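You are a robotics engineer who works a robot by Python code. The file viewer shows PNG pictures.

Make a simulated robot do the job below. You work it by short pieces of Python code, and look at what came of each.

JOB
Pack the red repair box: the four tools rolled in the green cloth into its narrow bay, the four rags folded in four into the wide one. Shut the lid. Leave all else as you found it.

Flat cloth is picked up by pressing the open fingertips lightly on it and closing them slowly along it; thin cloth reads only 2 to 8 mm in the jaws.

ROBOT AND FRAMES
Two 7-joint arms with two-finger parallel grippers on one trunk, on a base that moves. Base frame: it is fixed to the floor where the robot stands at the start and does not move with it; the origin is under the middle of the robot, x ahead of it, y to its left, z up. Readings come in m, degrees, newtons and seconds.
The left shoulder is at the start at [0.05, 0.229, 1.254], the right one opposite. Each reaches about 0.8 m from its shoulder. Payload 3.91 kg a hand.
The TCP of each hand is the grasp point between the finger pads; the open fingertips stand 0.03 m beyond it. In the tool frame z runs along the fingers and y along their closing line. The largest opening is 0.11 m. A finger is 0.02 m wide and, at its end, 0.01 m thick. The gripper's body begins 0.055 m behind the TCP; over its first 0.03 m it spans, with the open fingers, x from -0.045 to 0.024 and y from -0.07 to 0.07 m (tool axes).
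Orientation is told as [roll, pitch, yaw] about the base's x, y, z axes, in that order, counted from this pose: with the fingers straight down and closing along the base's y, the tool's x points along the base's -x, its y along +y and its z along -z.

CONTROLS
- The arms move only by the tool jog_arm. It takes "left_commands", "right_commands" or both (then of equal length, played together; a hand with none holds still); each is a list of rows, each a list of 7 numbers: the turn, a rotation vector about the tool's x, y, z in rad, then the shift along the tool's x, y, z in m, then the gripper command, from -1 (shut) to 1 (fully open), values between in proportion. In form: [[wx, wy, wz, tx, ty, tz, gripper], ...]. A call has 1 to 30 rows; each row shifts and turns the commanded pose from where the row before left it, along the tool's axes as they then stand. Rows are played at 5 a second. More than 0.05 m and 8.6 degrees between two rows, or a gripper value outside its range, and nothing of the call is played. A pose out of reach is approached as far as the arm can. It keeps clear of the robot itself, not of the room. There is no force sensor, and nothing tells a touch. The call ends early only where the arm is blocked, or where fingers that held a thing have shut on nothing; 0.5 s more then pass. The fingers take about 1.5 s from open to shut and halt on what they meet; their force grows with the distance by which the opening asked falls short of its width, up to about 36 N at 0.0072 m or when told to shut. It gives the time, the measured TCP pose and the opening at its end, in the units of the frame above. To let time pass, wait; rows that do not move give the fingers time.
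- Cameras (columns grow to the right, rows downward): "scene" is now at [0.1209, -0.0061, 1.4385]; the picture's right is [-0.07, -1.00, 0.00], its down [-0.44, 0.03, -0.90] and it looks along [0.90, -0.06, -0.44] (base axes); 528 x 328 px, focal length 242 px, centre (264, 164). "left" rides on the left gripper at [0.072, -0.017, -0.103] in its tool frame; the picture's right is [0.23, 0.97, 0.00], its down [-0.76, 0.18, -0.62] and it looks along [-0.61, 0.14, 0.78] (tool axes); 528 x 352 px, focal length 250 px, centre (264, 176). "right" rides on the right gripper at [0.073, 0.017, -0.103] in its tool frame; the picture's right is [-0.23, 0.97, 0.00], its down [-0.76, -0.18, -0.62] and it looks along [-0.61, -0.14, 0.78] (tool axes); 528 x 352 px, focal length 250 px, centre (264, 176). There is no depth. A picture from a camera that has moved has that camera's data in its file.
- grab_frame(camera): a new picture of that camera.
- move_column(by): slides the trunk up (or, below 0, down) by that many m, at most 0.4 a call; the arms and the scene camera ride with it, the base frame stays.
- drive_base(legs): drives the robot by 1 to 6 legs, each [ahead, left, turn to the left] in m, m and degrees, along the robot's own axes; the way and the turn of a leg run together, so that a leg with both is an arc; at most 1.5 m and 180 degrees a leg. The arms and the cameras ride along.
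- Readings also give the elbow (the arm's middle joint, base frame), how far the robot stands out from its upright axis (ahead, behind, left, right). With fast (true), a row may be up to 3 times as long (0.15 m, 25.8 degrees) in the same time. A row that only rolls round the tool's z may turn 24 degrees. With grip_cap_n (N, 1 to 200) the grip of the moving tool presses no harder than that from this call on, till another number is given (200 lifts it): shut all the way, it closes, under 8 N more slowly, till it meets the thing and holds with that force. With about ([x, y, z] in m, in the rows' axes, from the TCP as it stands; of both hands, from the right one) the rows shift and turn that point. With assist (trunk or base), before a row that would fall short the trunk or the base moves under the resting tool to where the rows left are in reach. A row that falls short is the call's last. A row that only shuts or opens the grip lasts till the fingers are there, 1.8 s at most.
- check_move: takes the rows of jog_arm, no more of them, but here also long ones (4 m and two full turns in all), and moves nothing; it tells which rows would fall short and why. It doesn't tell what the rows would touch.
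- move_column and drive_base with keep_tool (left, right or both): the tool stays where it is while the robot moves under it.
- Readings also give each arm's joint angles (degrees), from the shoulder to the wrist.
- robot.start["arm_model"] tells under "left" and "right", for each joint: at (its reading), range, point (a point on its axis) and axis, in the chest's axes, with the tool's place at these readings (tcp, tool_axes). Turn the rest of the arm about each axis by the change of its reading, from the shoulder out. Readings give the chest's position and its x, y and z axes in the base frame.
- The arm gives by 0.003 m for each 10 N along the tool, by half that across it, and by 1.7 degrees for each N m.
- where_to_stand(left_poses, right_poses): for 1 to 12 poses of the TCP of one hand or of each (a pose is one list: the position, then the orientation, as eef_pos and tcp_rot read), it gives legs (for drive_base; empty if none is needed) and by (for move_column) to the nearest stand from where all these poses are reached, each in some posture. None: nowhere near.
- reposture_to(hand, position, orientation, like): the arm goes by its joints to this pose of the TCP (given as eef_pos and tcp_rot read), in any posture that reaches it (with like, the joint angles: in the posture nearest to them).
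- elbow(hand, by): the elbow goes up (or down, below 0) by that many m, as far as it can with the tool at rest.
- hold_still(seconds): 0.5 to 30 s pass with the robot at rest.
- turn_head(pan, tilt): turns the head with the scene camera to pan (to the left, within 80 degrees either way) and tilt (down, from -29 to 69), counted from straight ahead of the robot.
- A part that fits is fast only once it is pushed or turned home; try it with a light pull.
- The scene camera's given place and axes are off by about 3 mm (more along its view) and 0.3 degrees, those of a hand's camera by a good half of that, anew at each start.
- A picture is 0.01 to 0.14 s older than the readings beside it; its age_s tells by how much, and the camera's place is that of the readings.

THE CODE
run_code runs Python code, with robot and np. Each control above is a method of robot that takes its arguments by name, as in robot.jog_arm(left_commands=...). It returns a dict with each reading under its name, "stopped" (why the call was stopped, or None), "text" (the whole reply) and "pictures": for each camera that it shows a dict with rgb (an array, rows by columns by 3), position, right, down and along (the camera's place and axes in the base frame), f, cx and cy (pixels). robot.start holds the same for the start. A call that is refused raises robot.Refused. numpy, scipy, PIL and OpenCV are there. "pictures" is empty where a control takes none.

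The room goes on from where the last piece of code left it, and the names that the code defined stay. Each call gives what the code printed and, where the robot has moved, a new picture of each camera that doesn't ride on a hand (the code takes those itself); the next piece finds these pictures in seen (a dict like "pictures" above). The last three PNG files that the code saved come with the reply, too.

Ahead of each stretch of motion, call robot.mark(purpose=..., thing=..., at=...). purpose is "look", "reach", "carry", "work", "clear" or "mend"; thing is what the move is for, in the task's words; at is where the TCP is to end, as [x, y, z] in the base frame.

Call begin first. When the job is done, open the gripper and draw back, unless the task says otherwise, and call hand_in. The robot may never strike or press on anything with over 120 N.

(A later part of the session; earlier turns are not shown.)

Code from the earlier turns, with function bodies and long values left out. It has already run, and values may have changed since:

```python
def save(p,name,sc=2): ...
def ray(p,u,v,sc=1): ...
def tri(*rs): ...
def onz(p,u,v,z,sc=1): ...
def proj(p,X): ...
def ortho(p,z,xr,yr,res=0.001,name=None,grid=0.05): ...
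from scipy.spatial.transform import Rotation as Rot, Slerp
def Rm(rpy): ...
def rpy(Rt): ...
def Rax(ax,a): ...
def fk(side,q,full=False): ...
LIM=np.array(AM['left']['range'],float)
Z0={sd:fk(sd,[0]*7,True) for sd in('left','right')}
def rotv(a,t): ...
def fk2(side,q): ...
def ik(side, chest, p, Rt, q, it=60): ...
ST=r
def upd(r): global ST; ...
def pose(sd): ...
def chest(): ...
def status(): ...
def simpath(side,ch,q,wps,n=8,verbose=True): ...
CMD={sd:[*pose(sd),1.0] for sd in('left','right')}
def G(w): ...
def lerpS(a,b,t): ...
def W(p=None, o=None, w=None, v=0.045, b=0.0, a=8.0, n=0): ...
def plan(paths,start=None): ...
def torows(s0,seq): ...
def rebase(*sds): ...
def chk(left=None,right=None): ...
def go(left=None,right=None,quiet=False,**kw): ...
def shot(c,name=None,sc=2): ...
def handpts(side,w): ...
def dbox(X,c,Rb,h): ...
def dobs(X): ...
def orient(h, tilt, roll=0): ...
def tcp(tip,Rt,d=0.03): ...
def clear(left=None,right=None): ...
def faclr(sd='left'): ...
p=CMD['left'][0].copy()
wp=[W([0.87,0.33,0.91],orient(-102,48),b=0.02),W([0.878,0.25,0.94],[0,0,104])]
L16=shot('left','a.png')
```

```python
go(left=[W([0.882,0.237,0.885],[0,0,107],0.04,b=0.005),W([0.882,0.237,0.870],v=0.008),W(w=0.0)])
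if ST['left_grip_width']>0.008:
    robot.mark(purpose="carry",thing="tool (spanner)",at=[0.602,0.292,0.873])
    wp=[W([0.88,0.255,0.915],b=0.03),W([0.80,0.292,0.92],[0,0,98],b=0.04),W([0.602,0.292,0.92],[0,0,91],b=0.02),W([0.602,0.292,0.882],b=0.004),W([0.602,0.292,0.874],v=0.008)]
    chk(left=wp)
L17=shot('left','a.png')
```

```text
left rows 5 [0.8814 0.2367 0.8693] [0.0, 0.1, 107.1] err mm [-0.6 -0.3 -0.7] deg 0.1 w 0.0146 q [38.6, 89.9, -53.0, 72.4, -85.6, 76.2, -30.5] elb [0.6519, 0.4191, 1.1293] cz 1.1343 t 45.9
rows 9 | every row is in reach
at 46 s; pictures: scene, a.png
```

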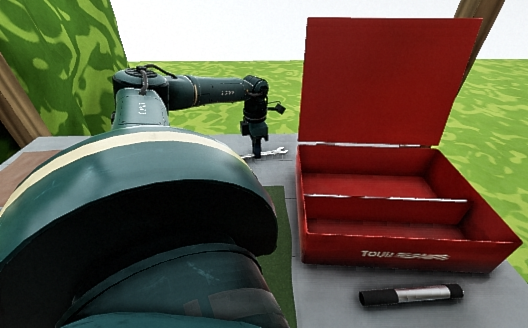

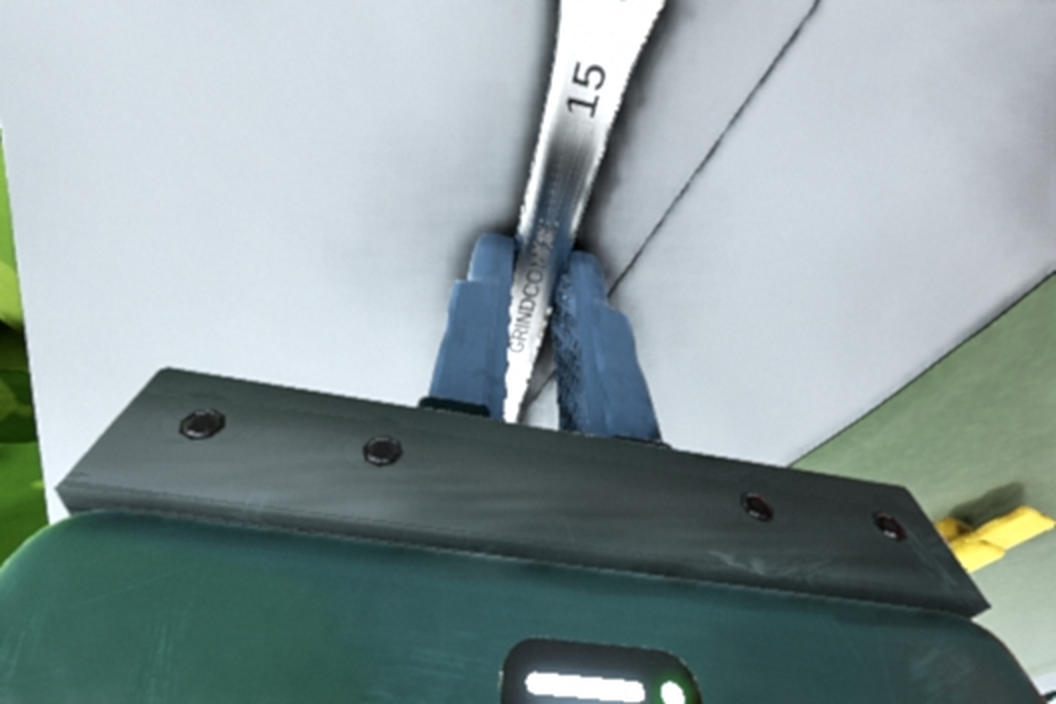

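```python
wp=[W([0.88,0.255,0.915],b=0.03),W([0.80,0.292,0.92],[0,0,98],b=0.04),W([0.600,0.292,0.92],[0,0,91],b=0.02),W([0.600,0.292,0.882],b=0.004),W([0.600,0.292,0.874],v=0.008)]
go(left=wp)
L18=shot('left','a.png')
```

```text
left rows 9 [0.5987 0.2903 0.8729] [0.1, 0.4, 91.0] err mm [-1.3 -1.7 -1.1] deg 0.4 w 0.0146 q [38.3, 127.4, -80.2, 141.9, -98.2, 46.1, -8.1] elb [0.546, 0.5009, 1.272] cz 1.134 t 48.2
at 48 s; pictures: scene, a.png
```

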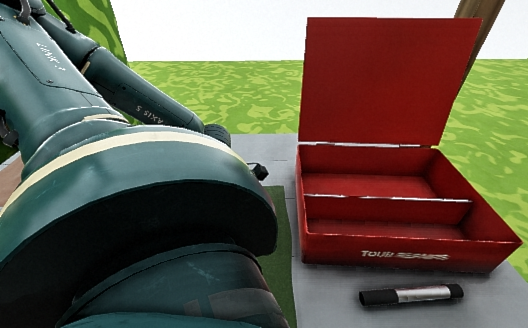

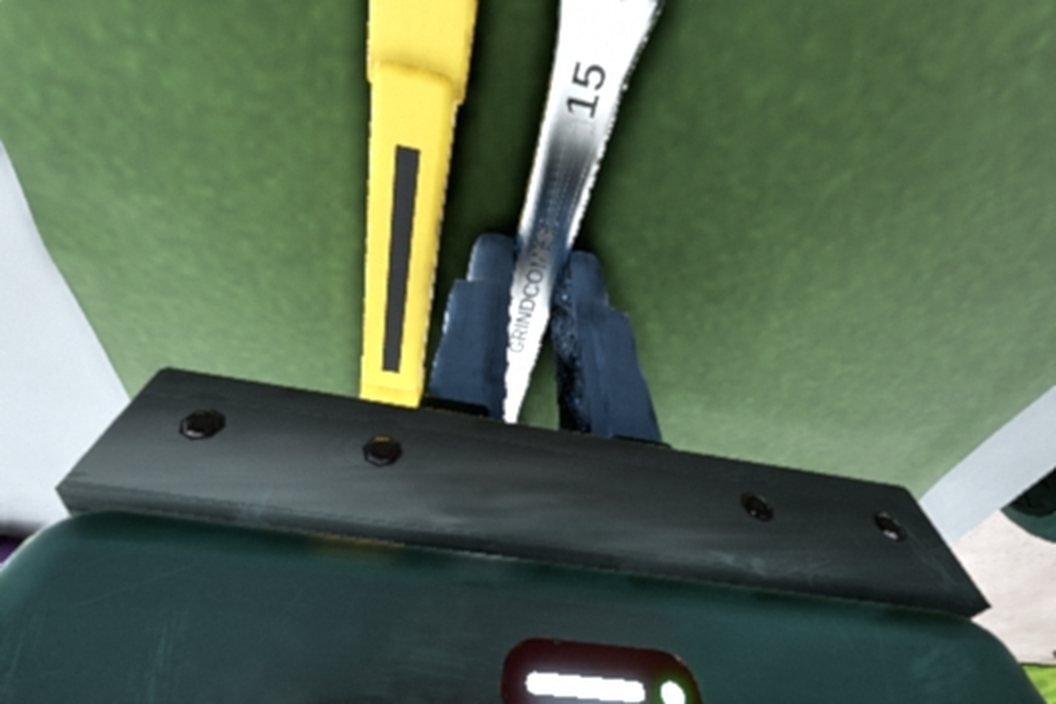

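```python
robot.mark(purpose="clear",thing="tool (spanner)",at=[0.62,0.33,0.97])
go(left=[W(w=0.025),W([0.602,0.292,0.92],b=0.03),W([0.64,0.31,0.97],[0,0,110])])
L19=shot('left','a.png')
def RO(side,th,lean=0,out=True):
    # closing along x; th>0: wrist beyond the tips (+x); lean>0: wrist outward
    sg=1 if side=='left' else -1
    return Rax('y',th)@Rax('x',-sg*lean)@Rm([0,0,(-90*sg) if out else (90*sg)])
def analytic(side,ch,p,Rt,ns=37):
    # all postures by elbow swivel: returns list of (q,margin,elbow)
    res=[];rng=np.random.default_rng(0)
    for k in range(ns):
        q=LIM[:,0]+(LIM[:,1]-LIM[:,0])*rng.uniform(0.15,0.85,7);q[5]=abs(q[5]);q[2]=-abs(q[2]);q[4]=-abs(q[4])*0.7
        q,e,pts=ik(side,ch,p,Rt,q,40)
        if e<1e-3 and q[5]>0: res.append((q,np.minimum(q-LIM[:,0],LIM[:,1]-q).min(),pts[3]))
    return res
def feas(ch,p,Rt,sg=1):
    # geometric: best wrist bend over swivel
    S=np.array(ch[:3])+Rax('z',ch[3])@[0.05,0.229*sg,0];Wr=p-Rt[:,2]*0.19;d=np.linalg.norm(Wr-S);a,b=0.3106,0.3007
    if d>0.603 or d<0.22: return None
    u=(Wr-S)/d;l=(a*a-b*b+d*d)/(2*d);r_=np.sqrt(a*a-l*l);e1=np.cross([0,0,1],u)*sg;e1/=np.linalg.norm(e1);e2=np.cross(u,e1)*sg
    out=[]
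    for s_ in (0,30,60,90):
        E=S+u*l+r_*(np.cos(np.radians(s_))*e1+np.sin(np.radians(s_))*e2);f=(Wr-E)/b;out.append(int(np.degrees(np.arccos(f@Rt[:,2]))))
    return round(d,2),out
for cz in(1.15,1.25):
  for x in(0.5,0.55,0.61):
    for lean in(0,20):
        print(cz,x,lean,[(th,feas((0.145,0.29,cz,0),tcp([x,0.355,0.848],RO('left',th,lean)),RO('left',th,lean))) for th in(25,35,45)])
```

```text
left rows 5 [0.6391 0.3095 0.9693] [0.3, 0.3, 110.2] err mm [-0.9 -0.5 -0.7] deg 0.5 w 0.0248 q [42.9, 141.2, -66.9, 135.3, -69.7, 58.8, -13.5] elb [0.4799, 0.5169, 1.308] cz 1.134 t 49.8
1.15 0.5 0 [(25, (np.float64(0.44), [90, 71, 58, 55])), (35, (np.float64(0.48), [96, 80, 70, 69])), (45, (np.float64(0.51), [103, 90, 82, 82]))]
1.15 0.5 20 [(25, (np.float64(0.42), [74, 55, 46, 51])), (35, (np.float64(0.45), [81, 66, 59, 63])), (45, (np.float64(0.49), [88, 76, 71, 76]))]
1.15 0.55 0 [(25, (np.float64(0.49), [93, 77, 66, 64])), (35, (np.float64(0.52), [100, 87, 79, 78])), (45, (np.float64(0.56), [109, 99, 93, 93]))]
1.15 0.55 20 [(25, (np.float64(0.47), [78, 62, 54, 58])), (35, (np.float64(0.5), [86, 74, 68, 72])), (45, (np.float64(0.53), [95, 85, 81, 85]))]
1.15 0.61 0 [(25, (np.float64(0.54), [97, 85, 77, 75])), (35, (np.float64(0.58), [106, 98, 93, 92])), (45, None)]
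1.15 0.61 20 [(25, (np.float64(0.52), [84, 72, 66, 68])), (35, (np.float64(0.56), [94, 85, 81, 83])), (45, (np.float64(0.59), [105, 100, 98, 99]))]
1.25 0.5 0 [(25, (np.float64(0.48), [82, 64, 51, 49])), (35, (np.float64(0.51), [89, 74, 65, 64])), (45, (np.float64(0.55), [98, 86, 80, 79]))]
1.25 0.5 20 [(25, (np.float64(0.46), [67, 49, 40, 45])), (35, (np.float64(0.49), [76, 61, 55, 59])), (45, (np.float64(0.53), [85, 74, 69, 73]))]
1.25 0.55 0 [(25, (np.float64(0.52), [86, 71, 60, 58])), (35, (np.float64(0.55), [94, 83, 75, 74])), (45, (np.float64(0.59), [104, 97, 93, 93]))]
1.25 0.55 20 [(25, (np.float64(0.5), [72, 57, 50, 53])), (35, (np.float64(0.54), [81, 70, 65, 68])), (45, (np.float64(0.57), [92, 85, 81, 84]))]
1.25 0.61 0 [(25, (np.float64(0.57), [90, 80, 73, 72])), (35, None), (45, None)]
1.25 0.61 20 [(25, (np.float64(0.55), [78, 68, 63, 65])), (35, (np.float64(0.59), [90, 84, 81, 83])), (45, None)]
at 50 s; pictures: scene, a.png
```

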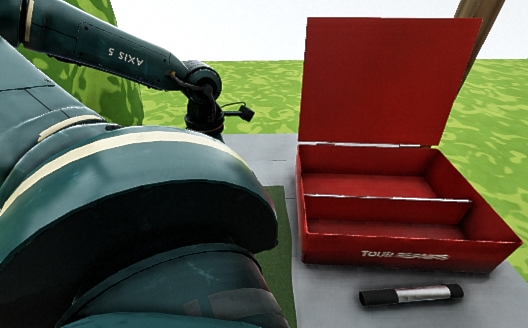

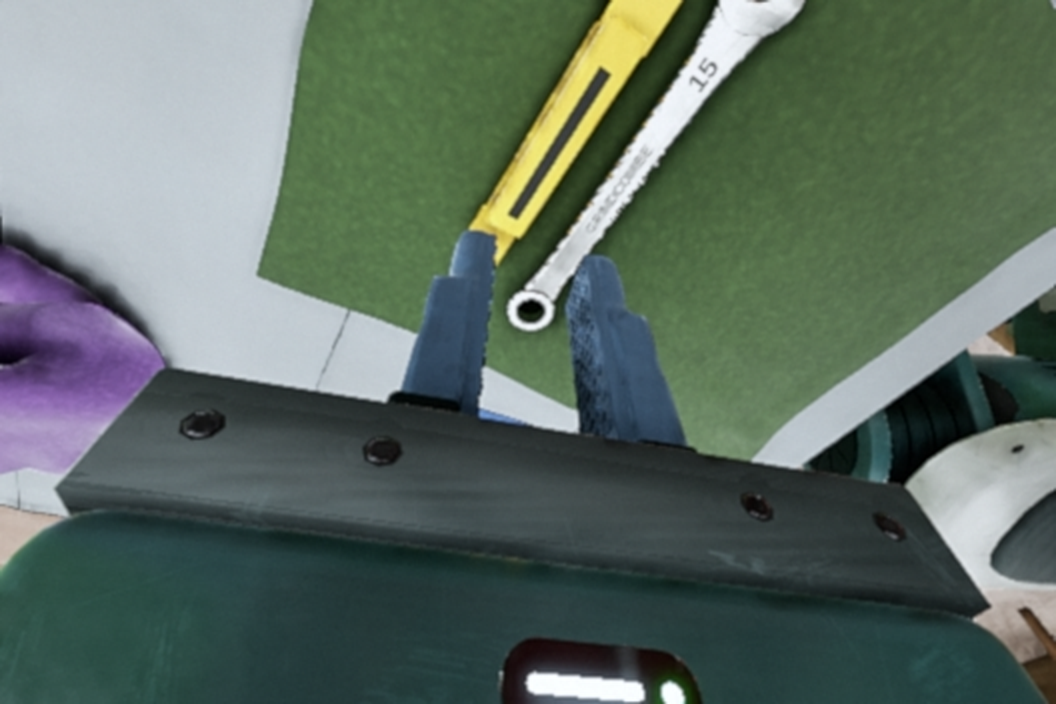

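```python
robot.mark(purpose="reach",thing="tool (marker)",at=[0.465,-0.07,0.875])
r=robot.drive_base(legs=[[0,0,60.6],[-0.004,0.073,0]]);upd(r)
r=robot.turn_head(pan=-8,tilt=50);upd(r);rebase();status()
P5=shot('scene','a.png',3)
ortho(P5,0.852,(0.3,1.0),(-0.3,0.8),res=0.0007,name='b.png');
R5=shot('right','c.png')
```

```text
left [0.3088, 0.7564, 0.969] [0.2, 0.2, 170.0] w 0.0248 q [42.9, 141.2, -66.9, 135.4, -69.9, 58.8, -13.5] elb [0.0491, 0.7231, 1.308]
right [0.3978, 0.1408, 1.2069] [0.0, 0.0, -0.9] w 0.11 q [116.2, 38.0, -59.8, 119.2, -45.1, 115.4, -81.9] elb [0.4169, -0.1242, 1.2552]
base [0.1446, 0.2818, -0.5] chest [0.1461, 0.2846, 1.1342] t 55.9 stopped None
at 56 s; pictures: scene, a.png, b.png, c.png
```

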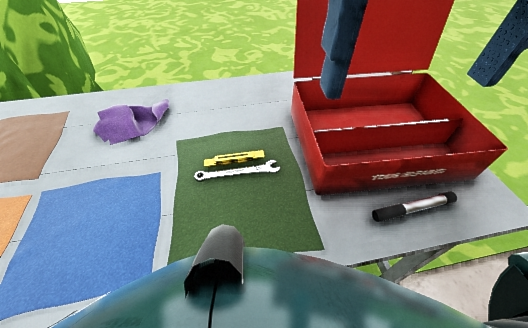

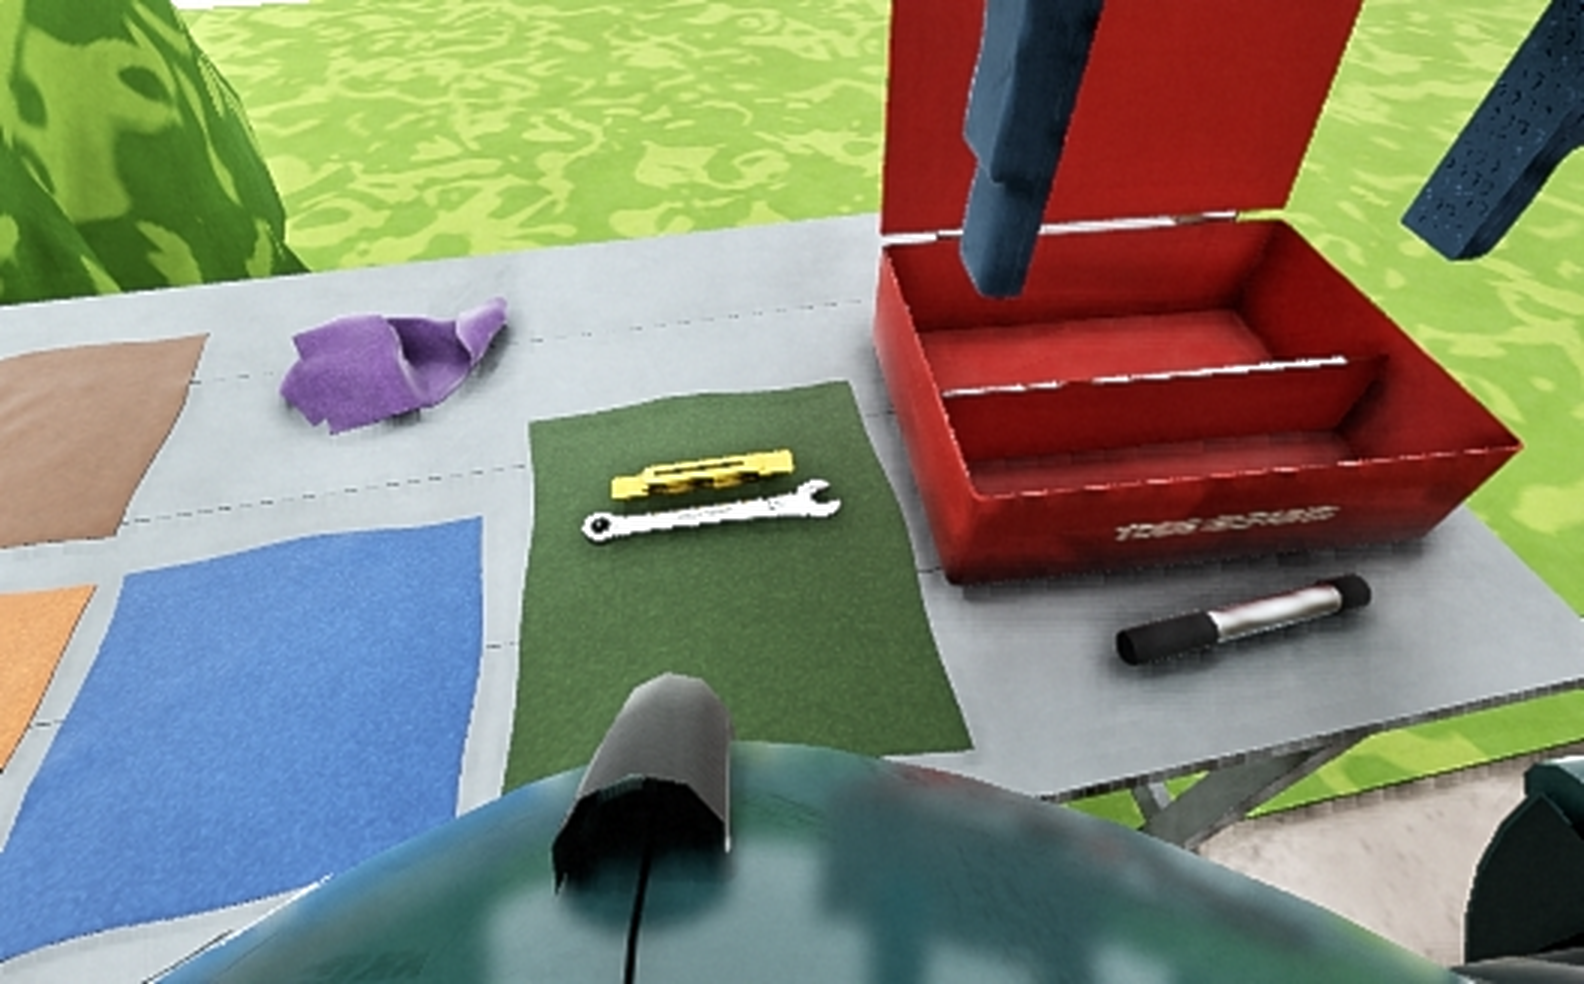

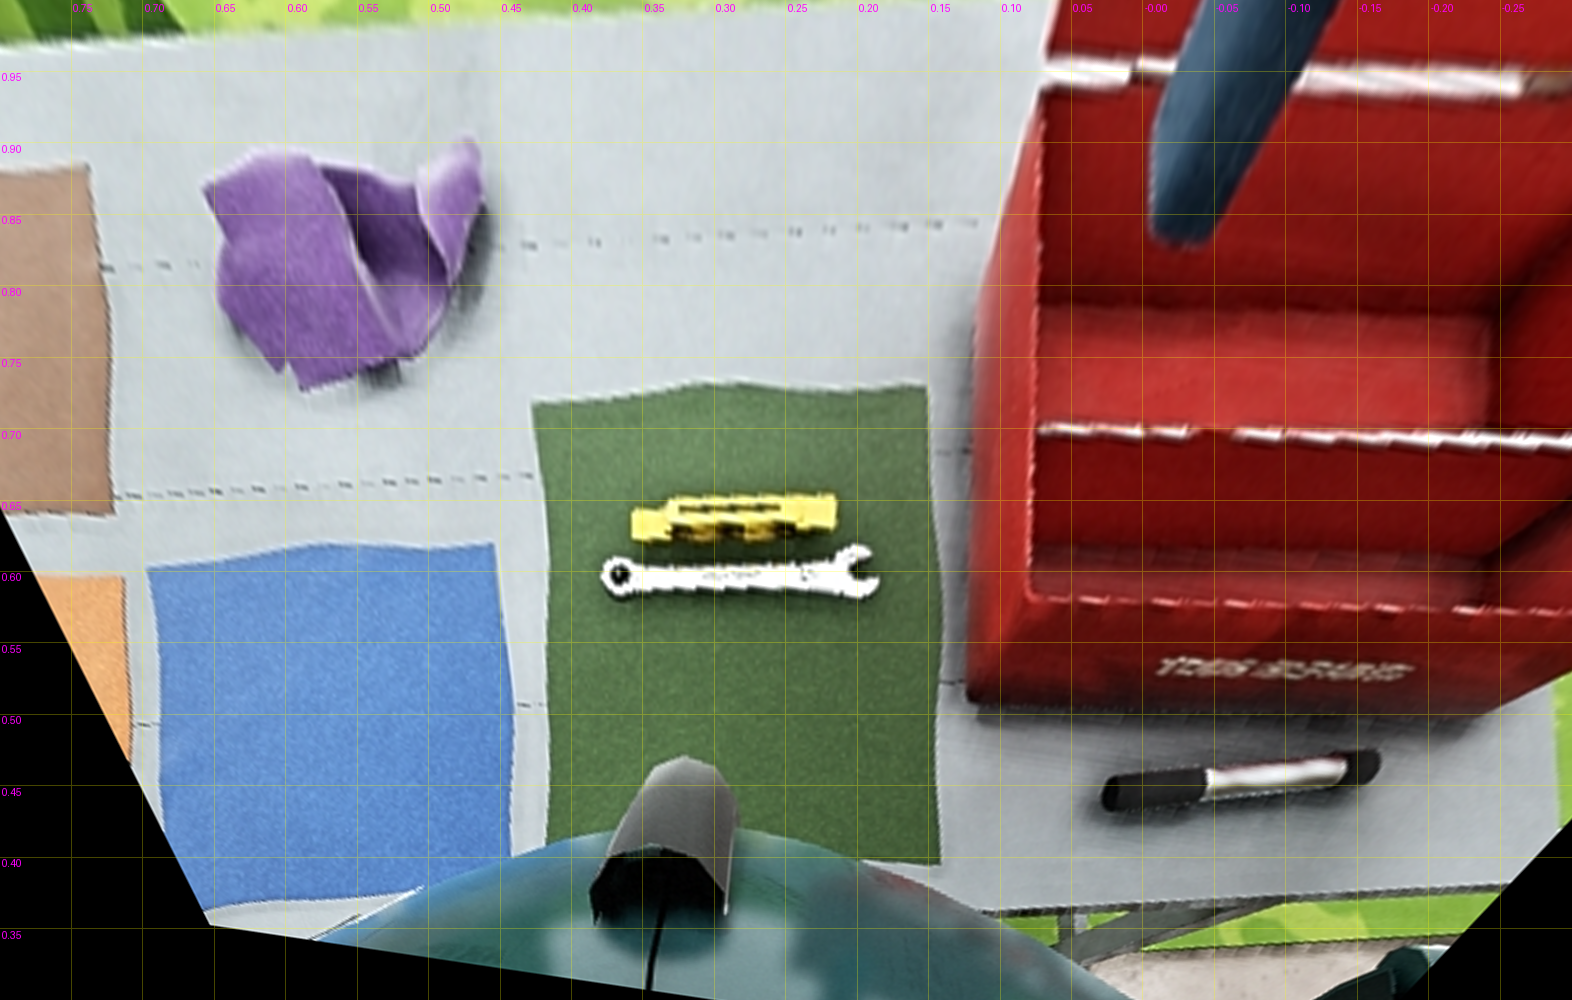

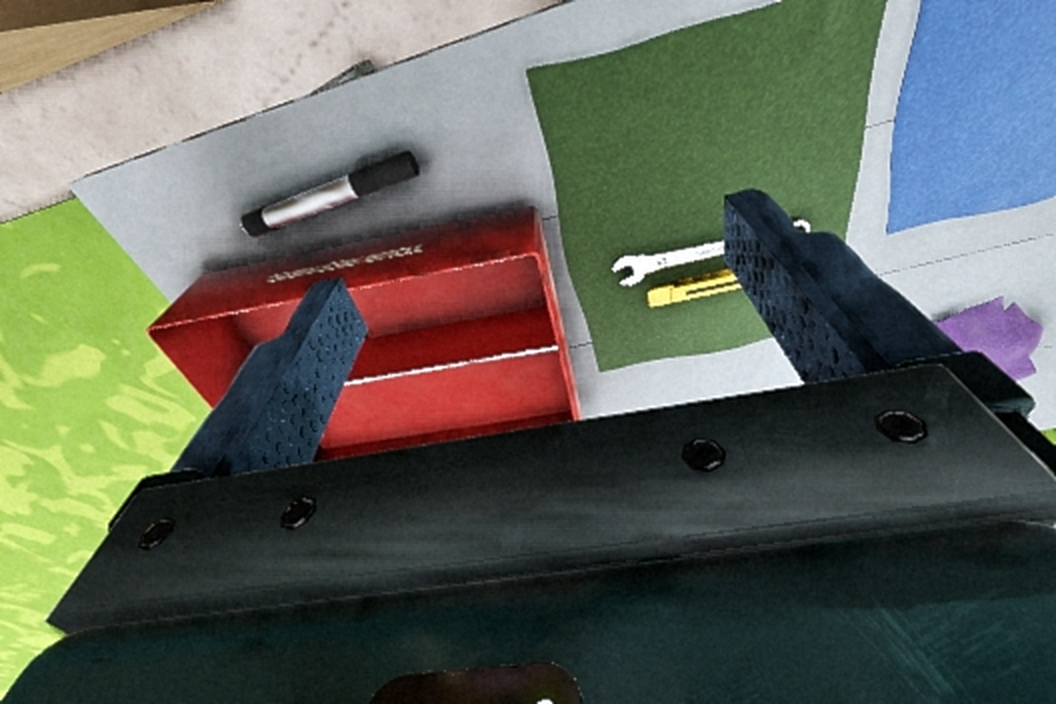

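```python
pR,RtR=pose('right')
for u,v in((141,490),(940,364),(48,622)):
    o,d=ray(R5,u,v,2);o=RtR.T@(o-pR);d=RtR.T@d;print((o+d*(0.024-o[0])/d[0]).round(4))
for sy in(-1,1): print(proj(R5,pR+RtR@np.array([0.01,sy*0.055,0.03]))*2+0.5)
print(onz(R5,247,226,0.852,2),onz(R5,414,163,0.852,2),tri(ray(R5,353,186,2),ray(P5,1215,627,3)))
RM=Rax('z',6.7)@RO('right',-10)
tipM=np.array([0.457,-0.068,0.846])
wp=[W([0.44,0.07,1.12],[0,0,-90],0.09,b=0.06,a=16),W([0.45,0.0,1.03],[0,0,-180],0.07,b=0.06,a=16),W(tcp(tipM,RM,0.10),RM,0.05,a=16)]
clear(right=wp+[W(tcp(tipM,RM),v=0.02)]);chk(right=wp+[W(tcp(tipM,RM),v=0.02)]);
```

```text
[ 0.024  -0.0571 -0.056 ]
[ 0.024   0.0568 -0.0566]
[ 0.024  -0.0568 -0.0757]
[347.66721959 280.41160357]
[715.54959794 201.01994819]
[ 0.4599 -0.1572  0.852 ] [0.443 0.024 0.852] (array([ 0.445 , -0.0338,  0.8645]), [0.0006, 0.0006])
right box clr 0.013 at row 20/21 body over table 0.079 tips -0.0001
rows 21 | every row is in reach
at 56 s; pictures: scene
```

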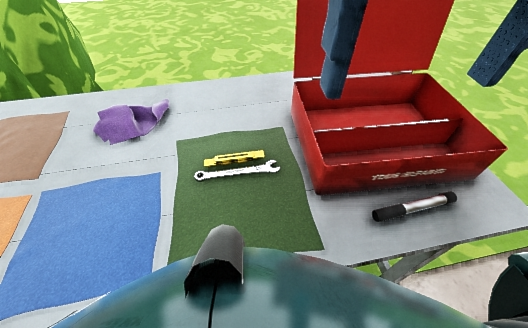

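```python
from scipy.optimize import least_squares
def toolcam(p,sd):
    pp,Rt=pose(sd);q=dict(p);q['position']=Rt.T@(np.array(p['position'])-pp)
    for k in('right','down','along'):q[k]=Rt.T@np.array(p[k])
    return q
CO={}
for sd,obs in(('left',[((0.024,-0.053,-0.055),(160,368)),((0.024,0.053,-0.055),(905,486)),((0.024,-0.053,-0.073),(57,487)),((0.024,0.053,-0.073),(989,606)),((0.0085,-0.055,0.03),(346,203)),((0.0085,0.055,0.03),(712,287))]),
              ('right',[((0.024,-0.053,-0.055),(141,490)),((0.024,0.053,-0.055),(940,364)),((0.024,-0.053,-0.073),(48,622)),((0.0085,-0.055,0.03),(342,279)),((0.0085,0.055,0.03),(725,197))])):
    c=toolcam(robot.grab_frame(camera=sd)['pictures'][sd],sd)
    def res(d):
        q=dict(c);q['position']=c['position']+d
        return np.concatenate([proj(q,X)*2+0.5-np.array(uv) for X,uv in obs])
    f=least_squares(res,np.zeros(3));CO[sd]=f.x;print(sd,f.x.round(4),res(f.x).round(1),'r,d,a',[round(f.x@c[k],4) for k in('right','down','along')])
def shot(c,name=None,sc=2):
    p=dict(robot.grab_frame(camera=c)['pictures'][c])
    if c in CO: p['position']=np.array(p['position'])+pose(c)[1]@CO[c]
    if name: save(p,name,sc)
    return p
go(right=wp,fast=True)
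R6=shot('right','a.png')
ortho(R6,0.852,(0.35,0.6),(-0.2,0.1),res=0.0004,name='b.png',grid=0.02);
```

```text
left [ 0.0023 -0.0018  0.0008] [ 2.9 -2.1 -0.2  0.3 -1.8  0.1  0.4 -0.2 -2.   4.7  0.1 -0.7] r,d,a [np.float64(-0.0013), np.float64(-0.0026), np.float64(-0.001)]
right [-0.0035 -0.0012  0.0046] [-0.3  1.   0.1 -2.4 -0.7 -0.6  2.   2.8  0.2  2.6] r,d,a [np.float64(-0.0004), np.float64(0.0), np.float64(0.0059)]
right rows 17 [ 0.4398 -0.0696  0.9437] [-10.3, 0.0, 96.6] err mm [ 0.   0.4 -0.8] deg 0.3 w 0.0499 q [119.8, 99.8, -118.4, 139.7, -98.1, 85.8, 123.9] elb [0.1659, -0.2529, 1.1089] cz 1.1349 t 59.7
at 60 s; pictures: scene, a.png, b.png
```

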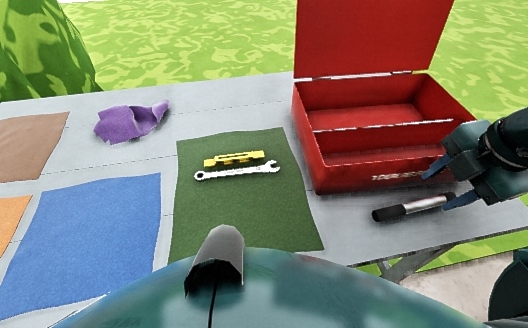

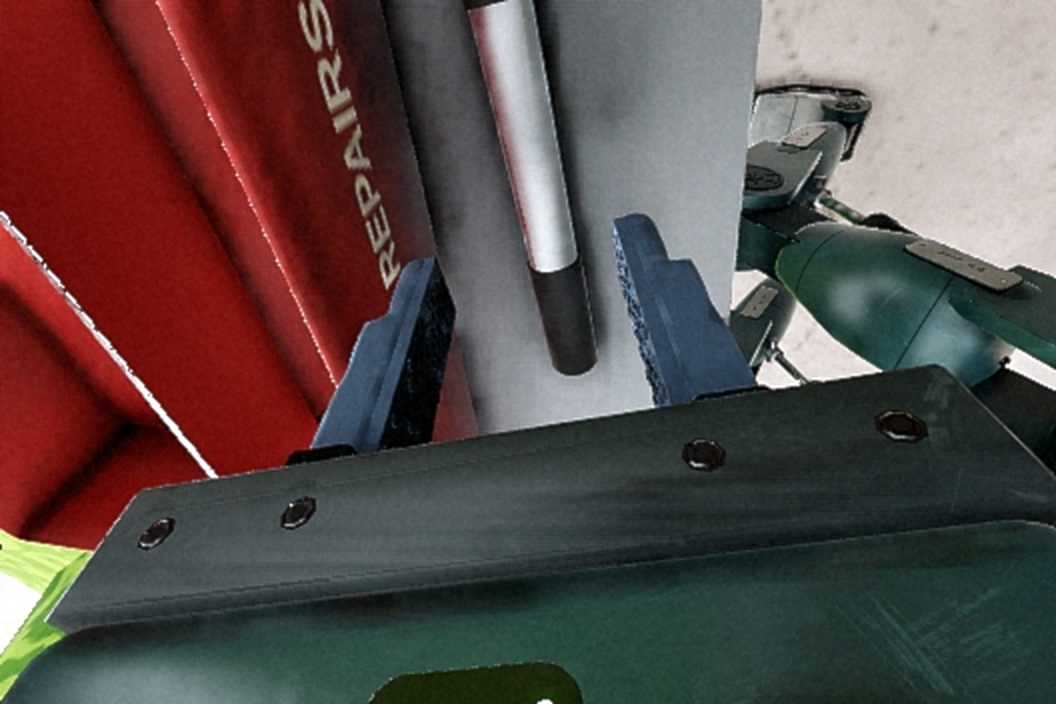

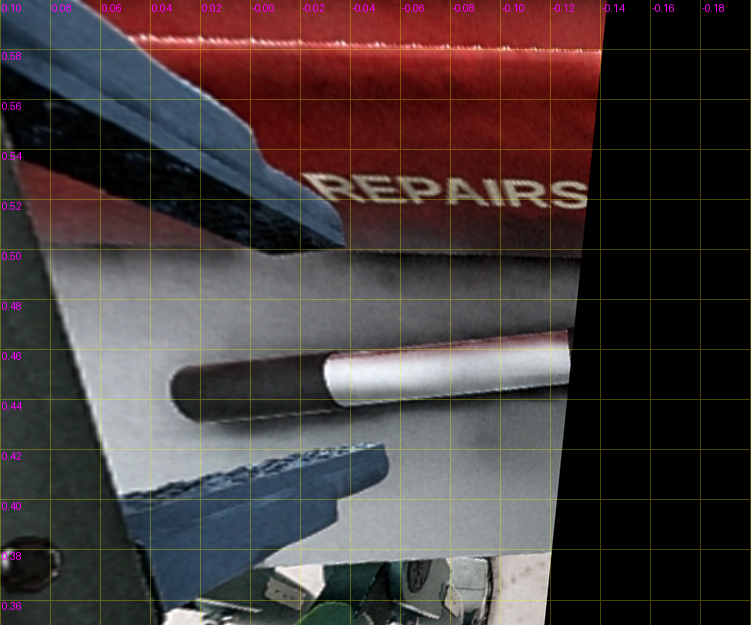

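```python
RM=Rax('z',6)@RO('right',-10);tipM=np.array([0.452,-0.066,0.8455])
go(right=[W(tcp(tipM,RM,0.04),RM,0.044,v=0.03,b=0.004),W(tcp(tipM,RM),v=0.008),W(w=0.0)],grip_cap_n=20)
RP=Rax('z',0.5)@RO('right',0)
wp=[W(tcp([0.44,-0.055,0.885],RM),b=0.03),W([0.44,0.25,0.93],RO('right',-5),b=0.05),W([0.612,0.288,0.925],RP,b=0.02),W([0.612,0.288,0.889],v=0.015)]
clear(right=wp);chk(right=wp);
```

```text
right rows 5 [ 0.4475 -0.0663  0.8751] [-10.3, 0.0, 96.0] err mm [0.7 0.2 0.1] deg 0.3 w 0.0232 q [110.1, 95.4, -126.7, 136.6, -110.0, 71.7, 128.1] elb [0.1839, -0.2548, 1.1191] cz 1.1348 t 62.2
right box clr 0.049 at row 0/14 body over table 0.104 tips 0.0190
rows 14 | right hand would fall short: row 2, 3, 4, 5 (row 2: joint 4 at its end (1 is at the shoulder); short by 0.01 m and 0.0 degrees; another posture of the arm reaches the last pose; with assist the robot looks for a place from which the rows are in reach)
at 62 s; pictures: scene
```

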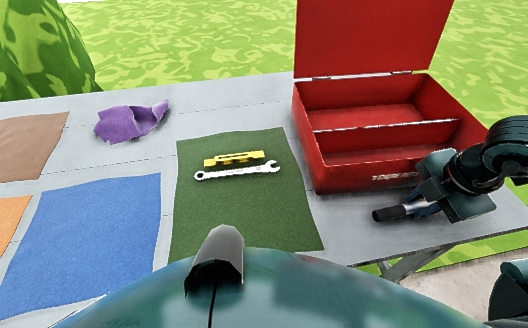

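```python
wp=[W([0.46,-0.06,0.91],Rax('z',3)@RO('right',0),b=0.025),W([0.468,0.235,0.915],RP,b=0.04),W([0.612,0.288,0.92],RP,b=0.02),W([0.612,0.288,0.889],v=0.015)]
clear(right=wp);r=chk(right=wp)
if 'every row' in r['text']:
    robot.mark(purpose="carry",thing="tool (marker)",at=[0.612,0.288,0.889])
    go(right=wp)
    R7=shot('right','a.png');P6=shot('scene','b.png',3)
```

```text
right box clr 0.024 at row 0/13 body over table 0.104 tips 0.0190
rows 13 | every row is in reach
right rows 13 [0.6128 0.2883 0.8887] [0.0, 0.1, 90.5] err mm [ 0.8  0.3 -0.3] deg 0.1 w 0.0232 q [113.4, -1.0, -133.1, 83.4, -55.0, 54.5, 152.5] elb [0.4839, 0.073, 1.2441] cz 1.1337 t 66.0
at 66 s; pictures: scene, a.png, b.png
```

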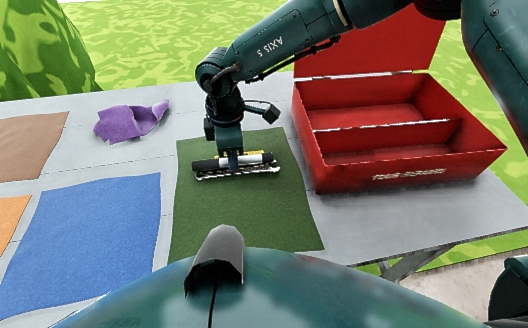

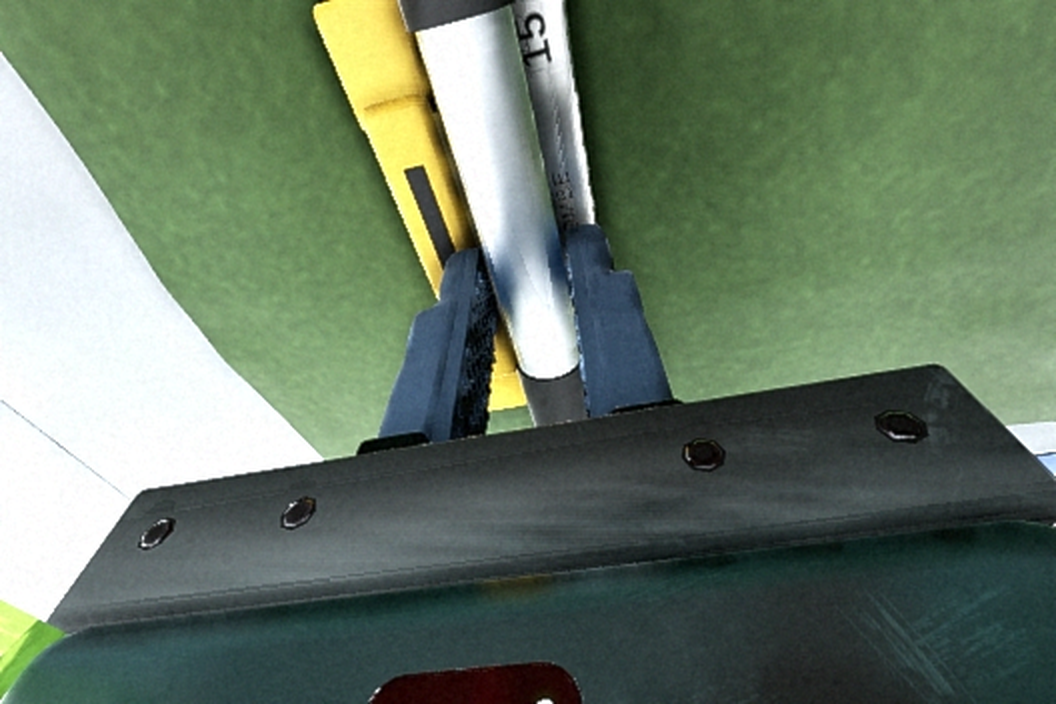

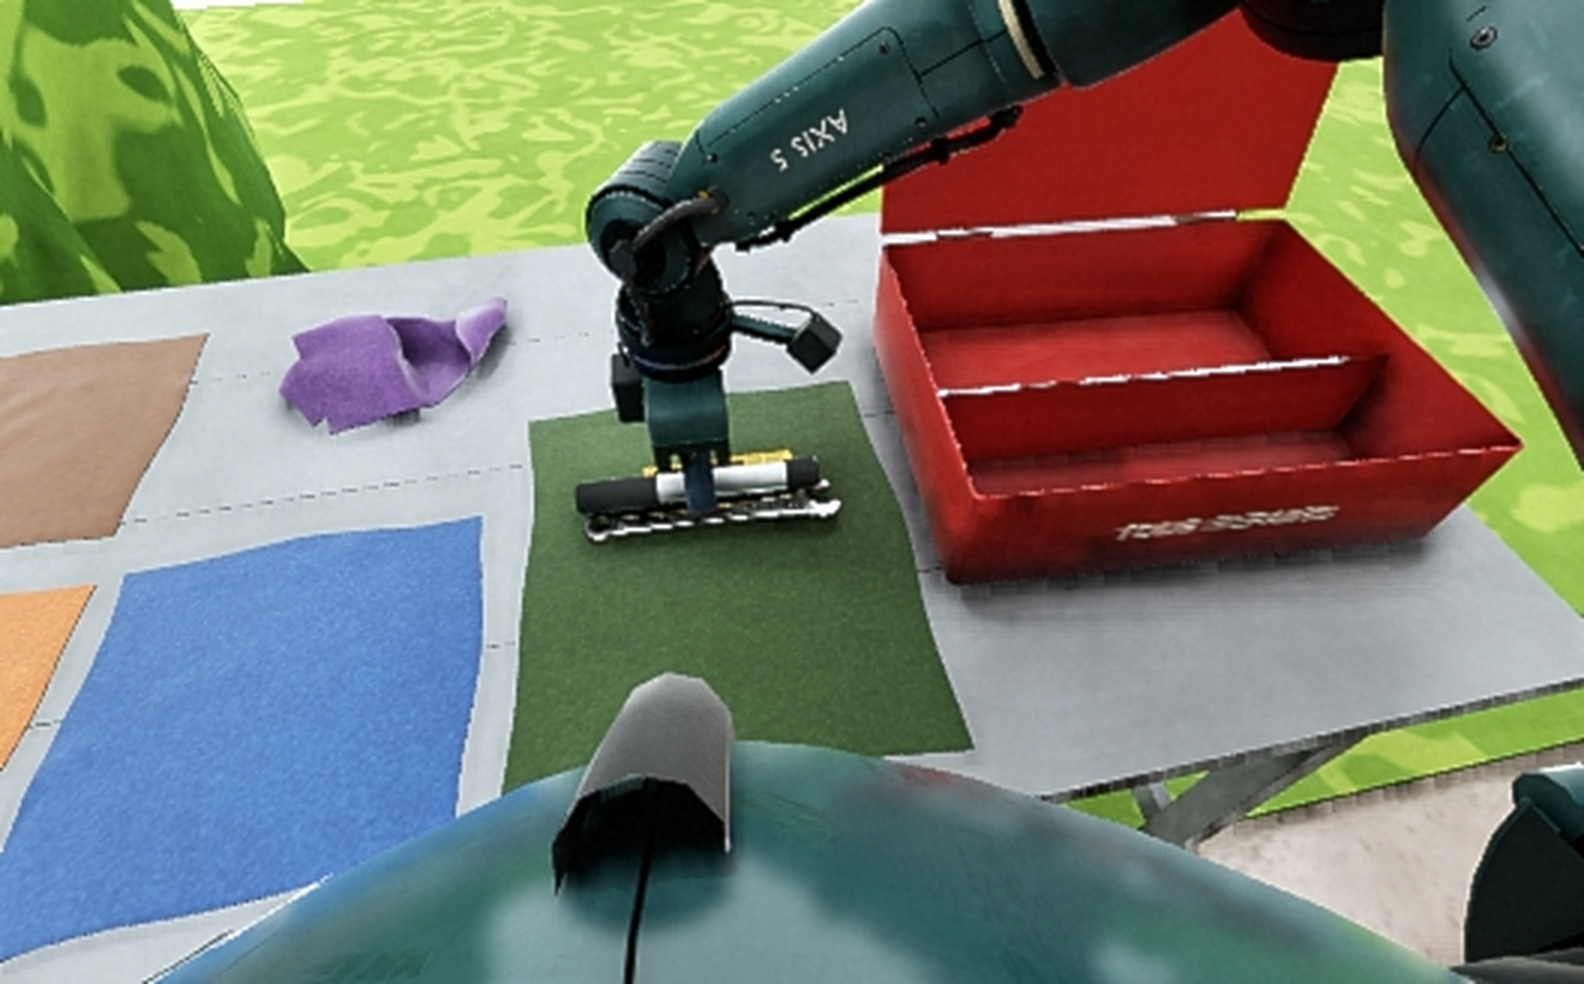

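```python
robot.mark(purpose="clear",thing="tool (marker)",at=[0.612,0.288,0.93])
go(right=[W([0.612,0.288,0.887],w=0.033)])
R7=shot('right','a.png')
def ikswivel(side,ch,p,Rt,sw):
    # posture with elbow swivel sw (0 out, 90 up); returns q for wrist A and B
    sg=1 if side=='left' else -1
    C=Rax('z',ch[3]);p=C.T@(np.array(p)-ch[:3]);Rt=C.T@Rt
    S=np.array([0.05,0.229*sg,0]);Wr=p-Rt[:,2]*0.19;d=np.linalg.norm(Wr-S);a,b=0.3106,0.3007
    if d>0.607 or d<0.2: return None
    u=(Wr-S)/d;l=(a*a-b*b+d*d)/(2*d);r_=np.sqrt(a*a-l*l);e1=np.cross([0,0,1],u)*sg;e1/=np.linalg.norm(e1);e2=np.cross(u,e1)*sg
    E=S+u*l+r_*(np.cos(np.radians(sw))*e1+np.sin(np.radians(sw))*e2)
    f=least_squares(lambda q:np.r_[fk2(side,list(q)+[0,0,0])[2][3]-E,fk2(side,list(q)+[0,0,0])[2][5]-Wr],[80,40,-90,80])
    q4=list(f.x);M=fk2(side,q4+[0,0,0])[1];D=M.T@Rt   # in zero-wrist tool axes
    _,tR,_,A=Z0[side];ax=[tR.T@A[i] for i in(4,5,6)]
    e=Rot.from_matrix(D).as_euler('ZYZ',degrees=True);out=[]
    for e_ in(e,[e[0]+180,-e[1],e[2]+180]):
        w=np.array([e_[0]*np.sign(ax[0][2]),e_[1]*np.sign(ax[1][1]),e_[2]*np.sign(ax[2][2])]);w=(w+180)%360-180;out.append(np.r_[q4,w])
    out.sort(key=lambda q:-q[5])
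    return out,C@E+ch[:3]
ch=np.array(chest())
for out in(True,False):
  for sw in(0,25,50):
    print('camera out',out,'swivel',sw)
    for th in(45,20,0,-25,-50):
        Rt=RO('right',th,0,out);z=ikswivel('right',ch,tcp([0.57,0.22,0.85],Rt),Rt,sw)
        if z: print('  ',th,z[0][0].round(0),z[0][1][4:].round(0),z[1].round(2))
```

```text
right rows 1 [0.6128 0.2883 0.8871] [-0.1, 0.1, 90.5] err mm [0.8 0.3 0.1] deg 0.1 w 0.0332 q [113.2, -1.1, -133.2, 83.4, -55.1, 54.2, 152.6] elb [0.4839, 0.0729, 1.243] cz 1.1337 t 66.7
camera out True swivel 0
   45 [ 78.   7. -94.  49. -64. 111. 136.] [ 116. -111.  -44.] [0.5  0.03 1.07]
   20 [ 83.  20. -93.  82. -78.  93. 152.] [102. -93. -28.] [ 0.49 -0.03  1.09]
   0 [ 84.  26. -94. 102. -97.  85. 166.] [ 83. -85. -14.] [ 0.48 -0.06  1.1 ]
   -25 [  82.   29.  -98.  120. -128.   85. -175.] [ 52. -85.   5.] [ 0.47 -0.08  1.09]
   -50 [  76.   26. -109.  129. -164.   96. -160.] [ 16. -96.  20.] [ 0.47 -0.07  1.06]
camera out True swivel 25
   45 [  88.    4. -118.   49.  -44.  103.  129.] [ 136. -103.  -51.] [0.5  0.05 1.11]
   20 [  99.   16. -118.   82.  -59.   77.  146.] [121. -77. -34.] [ 0.49 -0.01  1.17]
   0 [ 104.   21. -118.  102.  -81.   65.  166.] [ 99. -65. -14.] [ 0.48 -0.04  1.19]
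   -25 [ 104.   21. -121.  120. -119.   67. -162.] [ 61. -67.  18.] [ 0.48 -0.04  1.19]
   -50 [  97.   15. -128.  129. -153.   87. -139.] [ 27. -87.  41.] [ 0.5  -0.01  1.16]
camera out True swivel 50
   45 [  96.   -2. -141.   49.  -23.   97.  120.] [157. -97. -60.] [0.5  0.08 1.15]
   20 [ 112.    6. -139.   82.  -37.   65.  134.] [143. -65. -46.] [0.49 0.04 1.23]
   0 [ 119.    9. -138.  102.  -62.   46.  158.] [118. -46. -22.] [0.47 0.02 1.27]
   -25 [ 121.    8. -138.  120. -113.   47. -151.] [ 67. -47.  29.] [0.47 0.03 1.28]
   -50 [ 112.   -1. -142.  129. -146.   75. -120.] [ 34. -75.  60.] [0.49 0.07 1.24]
camera out False swivel 0
   45 [ 78.   7. -94.  49. -64. 111. -44.] [ 116. -111.  136.] [0.5  0.03 1.07]
   20 [ 83.  20. -93.  82. -78.  93. -28.] [102. -93. 152.] [ 0.49 -0.03  1.09]
   0 [ 84.  26. -94. 102. -97.  85. -14.] [ 83. -85. 166.] [ 0.48 -0.06  1.1 ]
   -25 [  82.   29.  -98.  120. -128.   85.    5.] [  52.  -85. -175.] [ 0.47 -0.08  1.09]
   -50 [  76.   26. -109.  129. -164.   96.   20.] [  16.  -96. -160.] [ 0.47 -0.07  1.06]
camera out False swivel 25
   45 [  88.    4. -118.   49.  -44.  103.  -51.] [ 136. -103.  129.] [0.5  0.05 1.11]
   20 [  99.   16. -118.   82.  -59.   77.  -34.] [121. -77. 146.] [ 0.49 -0.01  1.17]
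   0 [ 104.   21. -118.  102.  -81.   65.  -14.] [ 99. -65. 166.] [ 0.48 -0.04  1.19]
   -25 [ 104.   21. -121.  120. -119.   67.   18.] [  61.  -67. -162.] [ 0.48 -0.04  1.19]
   -50 [  97.   15. -128.  129. -153.   87.   41.] [  27.  -87. -139.] [ 0.5  -0.01  1.16]
camera out False swivel 50
   45 [  96.   -2. -141.   49.  -23.   97.  -60.] [157. -97. 120.] [0.5  0.08 1.15]
   20 [ 112.    6. -139.   82.  -37.   65.  -46.] [143. -65. 134.] [0.49 0.04 1.23]
   0 [ 119.    9. -138.  102.  -62.   46.  -22.] [118. -46. 158.] [0.47 0.02 1.27]
   -25 [ 121.    8. -138.  120. -113.   47.   29.] [  67.  -47. -151.] [0.47 0.03 1.28]
   -50 [ 112.   -1. -142.  129. -146.   75.   60.] [  34.  -75. -120.] [0.49 0.07 1.24]
at 67 s; pictures: scene, a.png
```

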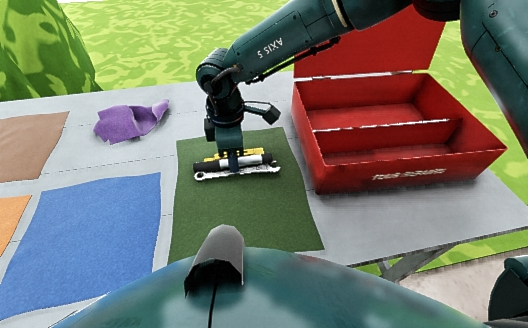

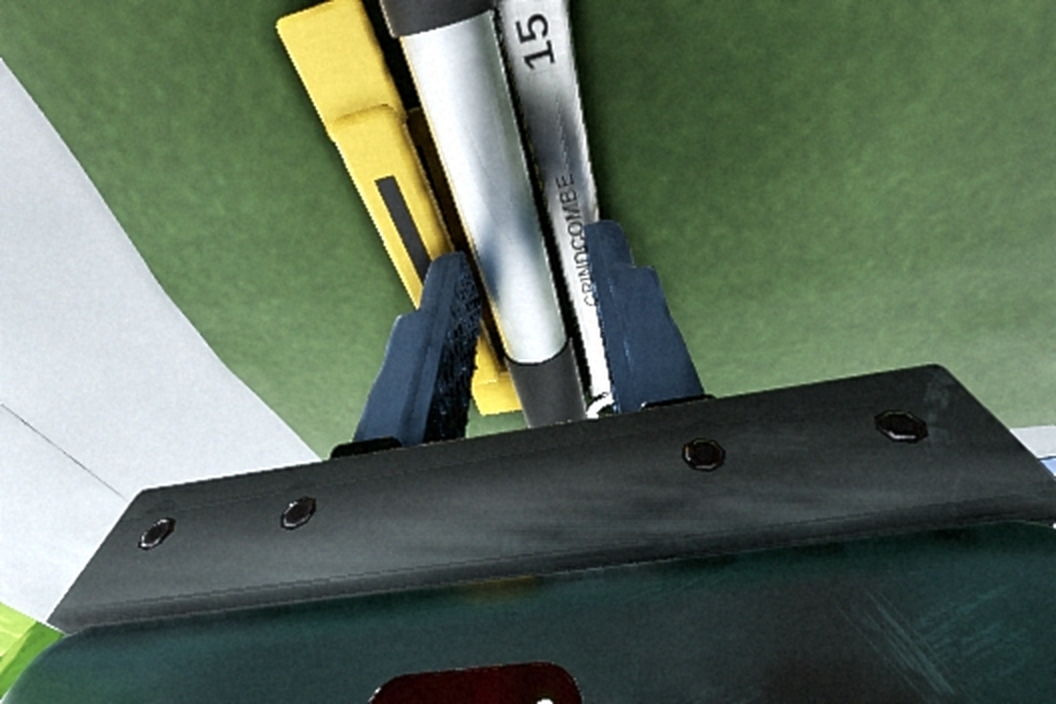

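```python
go(right=[W([0.612,0.288,0.93],b=0.02),W([0.63,0.24,0.99],w=0.045)],quiet=True)
robot.mark(purpose="reach",thing="green cloth, far edge",at=[0.728,0.215,0.87])
ch=np.array(chest())
tR=np.array([0.715,0.215,0.98]);tL=np.array([0.712,0.37,0.98])
qR=ikswivel('right',ch,tR,RO('right',0),25)[0][1];qL=ikswivel('left',ch,tL,RO('left',0),25)[0][1];print(qR.round(0),qL.round(0))
def jointsweep(sd,q1):
    q0=np.array(ST[sd+'_joint angles']);C=Rax('z',ch[3]);o=[]
    for t in np.linspace(0,1,11):
        a,b,pts,_=fk2(sd,q0+(q1-q0)*t);X=(C@a+ch[:3])+handpts(sd,0.05)@(C@b).T;o.append([*(C@a+ch[:3]).round(2),round(X[:,2].min(),3),round(dobs(X).min(),3)])
    print(np.array(o))
jointsweep('right',qR);jointsweep('left',qL)
```

```text
[ 106.   10. -113.   61.  114.  -81.  -45.] [ 107.   15. -114.   66.  113.  -80.  -44.]
[[0.63  0.24  0.99  0.96  0.11 ]
 [0.63  0.31  1.01  0.972 0.125]
 [0.66  0.37  1.04  1.005 0.147]
 [0.7   0.4   1.08  1.036 0.166]
 [0.75  0.39  1.12  1.047 0.154]
 [0.8   0.36  1.13  1.054 0.132]
 [0.84  0.32  1.12  1.052 0.1  ]
 [0.85  0.27  1.08  1.035 0.08 ]
 [0.82  0.24  1.04  0.989 0.078]
 [0.78  0.22  1.    0.956 0.074]
 [0.71  0.21  0.98  0.95  0.087]]
[[0.31  0.76  0.97  0.939 0.61 ]
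 [0.41  0.71  0.96  0.917 0.556]
 [0.5   0.69  0.97  0.93  0.524]
 [0.59  0.69  0.99  0.942 0.529]
 [0.67  0.69  0.99  0.938 0.535]
 [0.73  0.67  0.97  0.93  0.52 ]
 [0.77  0.63  0.95  0.904 0.474]
 [0.79  0.57  0.93  0.885 0.41 ]
 [0.79  0.51  0.93  0.885 0.341]
 [0.76  0.44  0.95  0.907 0.276]
 [0.71  0.37  0.98  0.95  0.218]]
at 68 s; pictures: scene
```

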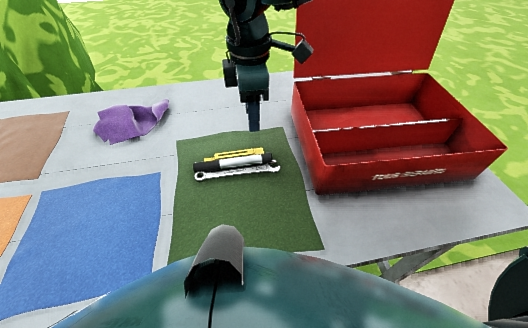

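```python
r=robot.reposture_to(hand='right',position=tR.tolist(),orientation=[0,0,90],like=qR.tolist());upd(r);rebase('right')
tL=np.array([0.64,0.42,1.03]);qL=ikswivel('left',ch,tL,RO('left',0),30)[0][1];print(qL.round(0));jointsweep('left',qL)
r=robot.reposture_to(hand='left',position=tL.tolist(),orientation=[0,0,-90],like=qL.tolist());upd(r);rebase('left');status()
R8=shot('right','a.png');L20=shot('left','b.png')
ortho(R8,0.842,(0.5,0.85),(0.1,0.55),res=0.0004,name='c.png',grid=0.02);
```

```text
[ 123.   28. -121.   90.  119.  -77.  -38.]
[[0.31  0.76  0.97  0.939 0.61 ]
 [0.4   0.7   0.96  0.921 0.544]
 [0.49  0.67  0.99  0.943 0.501]
 [0.56  0.65  1.02  0.964 0.5  ]
 [0.63  0.65  1.03  0.974 0.508]
 [0.69  0.63  1.02  0.979 0.488]
 [0.73  0.59  1.01  0.963 0.441]
 [0.74  0.54  0.99  0.947 0.391]
 [0.72  0.49  0.99  0.944 0.345]
 [0.69  0.45  1.    0.961 0.311]
 [0.64  0.42  1.03  1.    0.294]]
left [0.6404, 0.4203, 1.0301] [-0.1, 0.0, -90.2] w 0.0248 q [119.3, 29.2, -116.3, 89.9, 115.8, -80.1, -37.2] elb [0.4471, 0.6471, 1.2629]
right [0.7146, 0.2153, 0.9798] [-0.1, 0.1, 89.8] w 0.045 q [104.6, 10.6, -110.6, 61.2, 111.2, -81.8, -43.8] elb [0.4941, 0.0139, 1.2052]
base [0.1446, 0.2818, -0.5] chest [0.1464, 0.2847, 1.1344] t 77.2 stopped None
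at 77 s; pictures: scene, a.png, b.png, c.png
```

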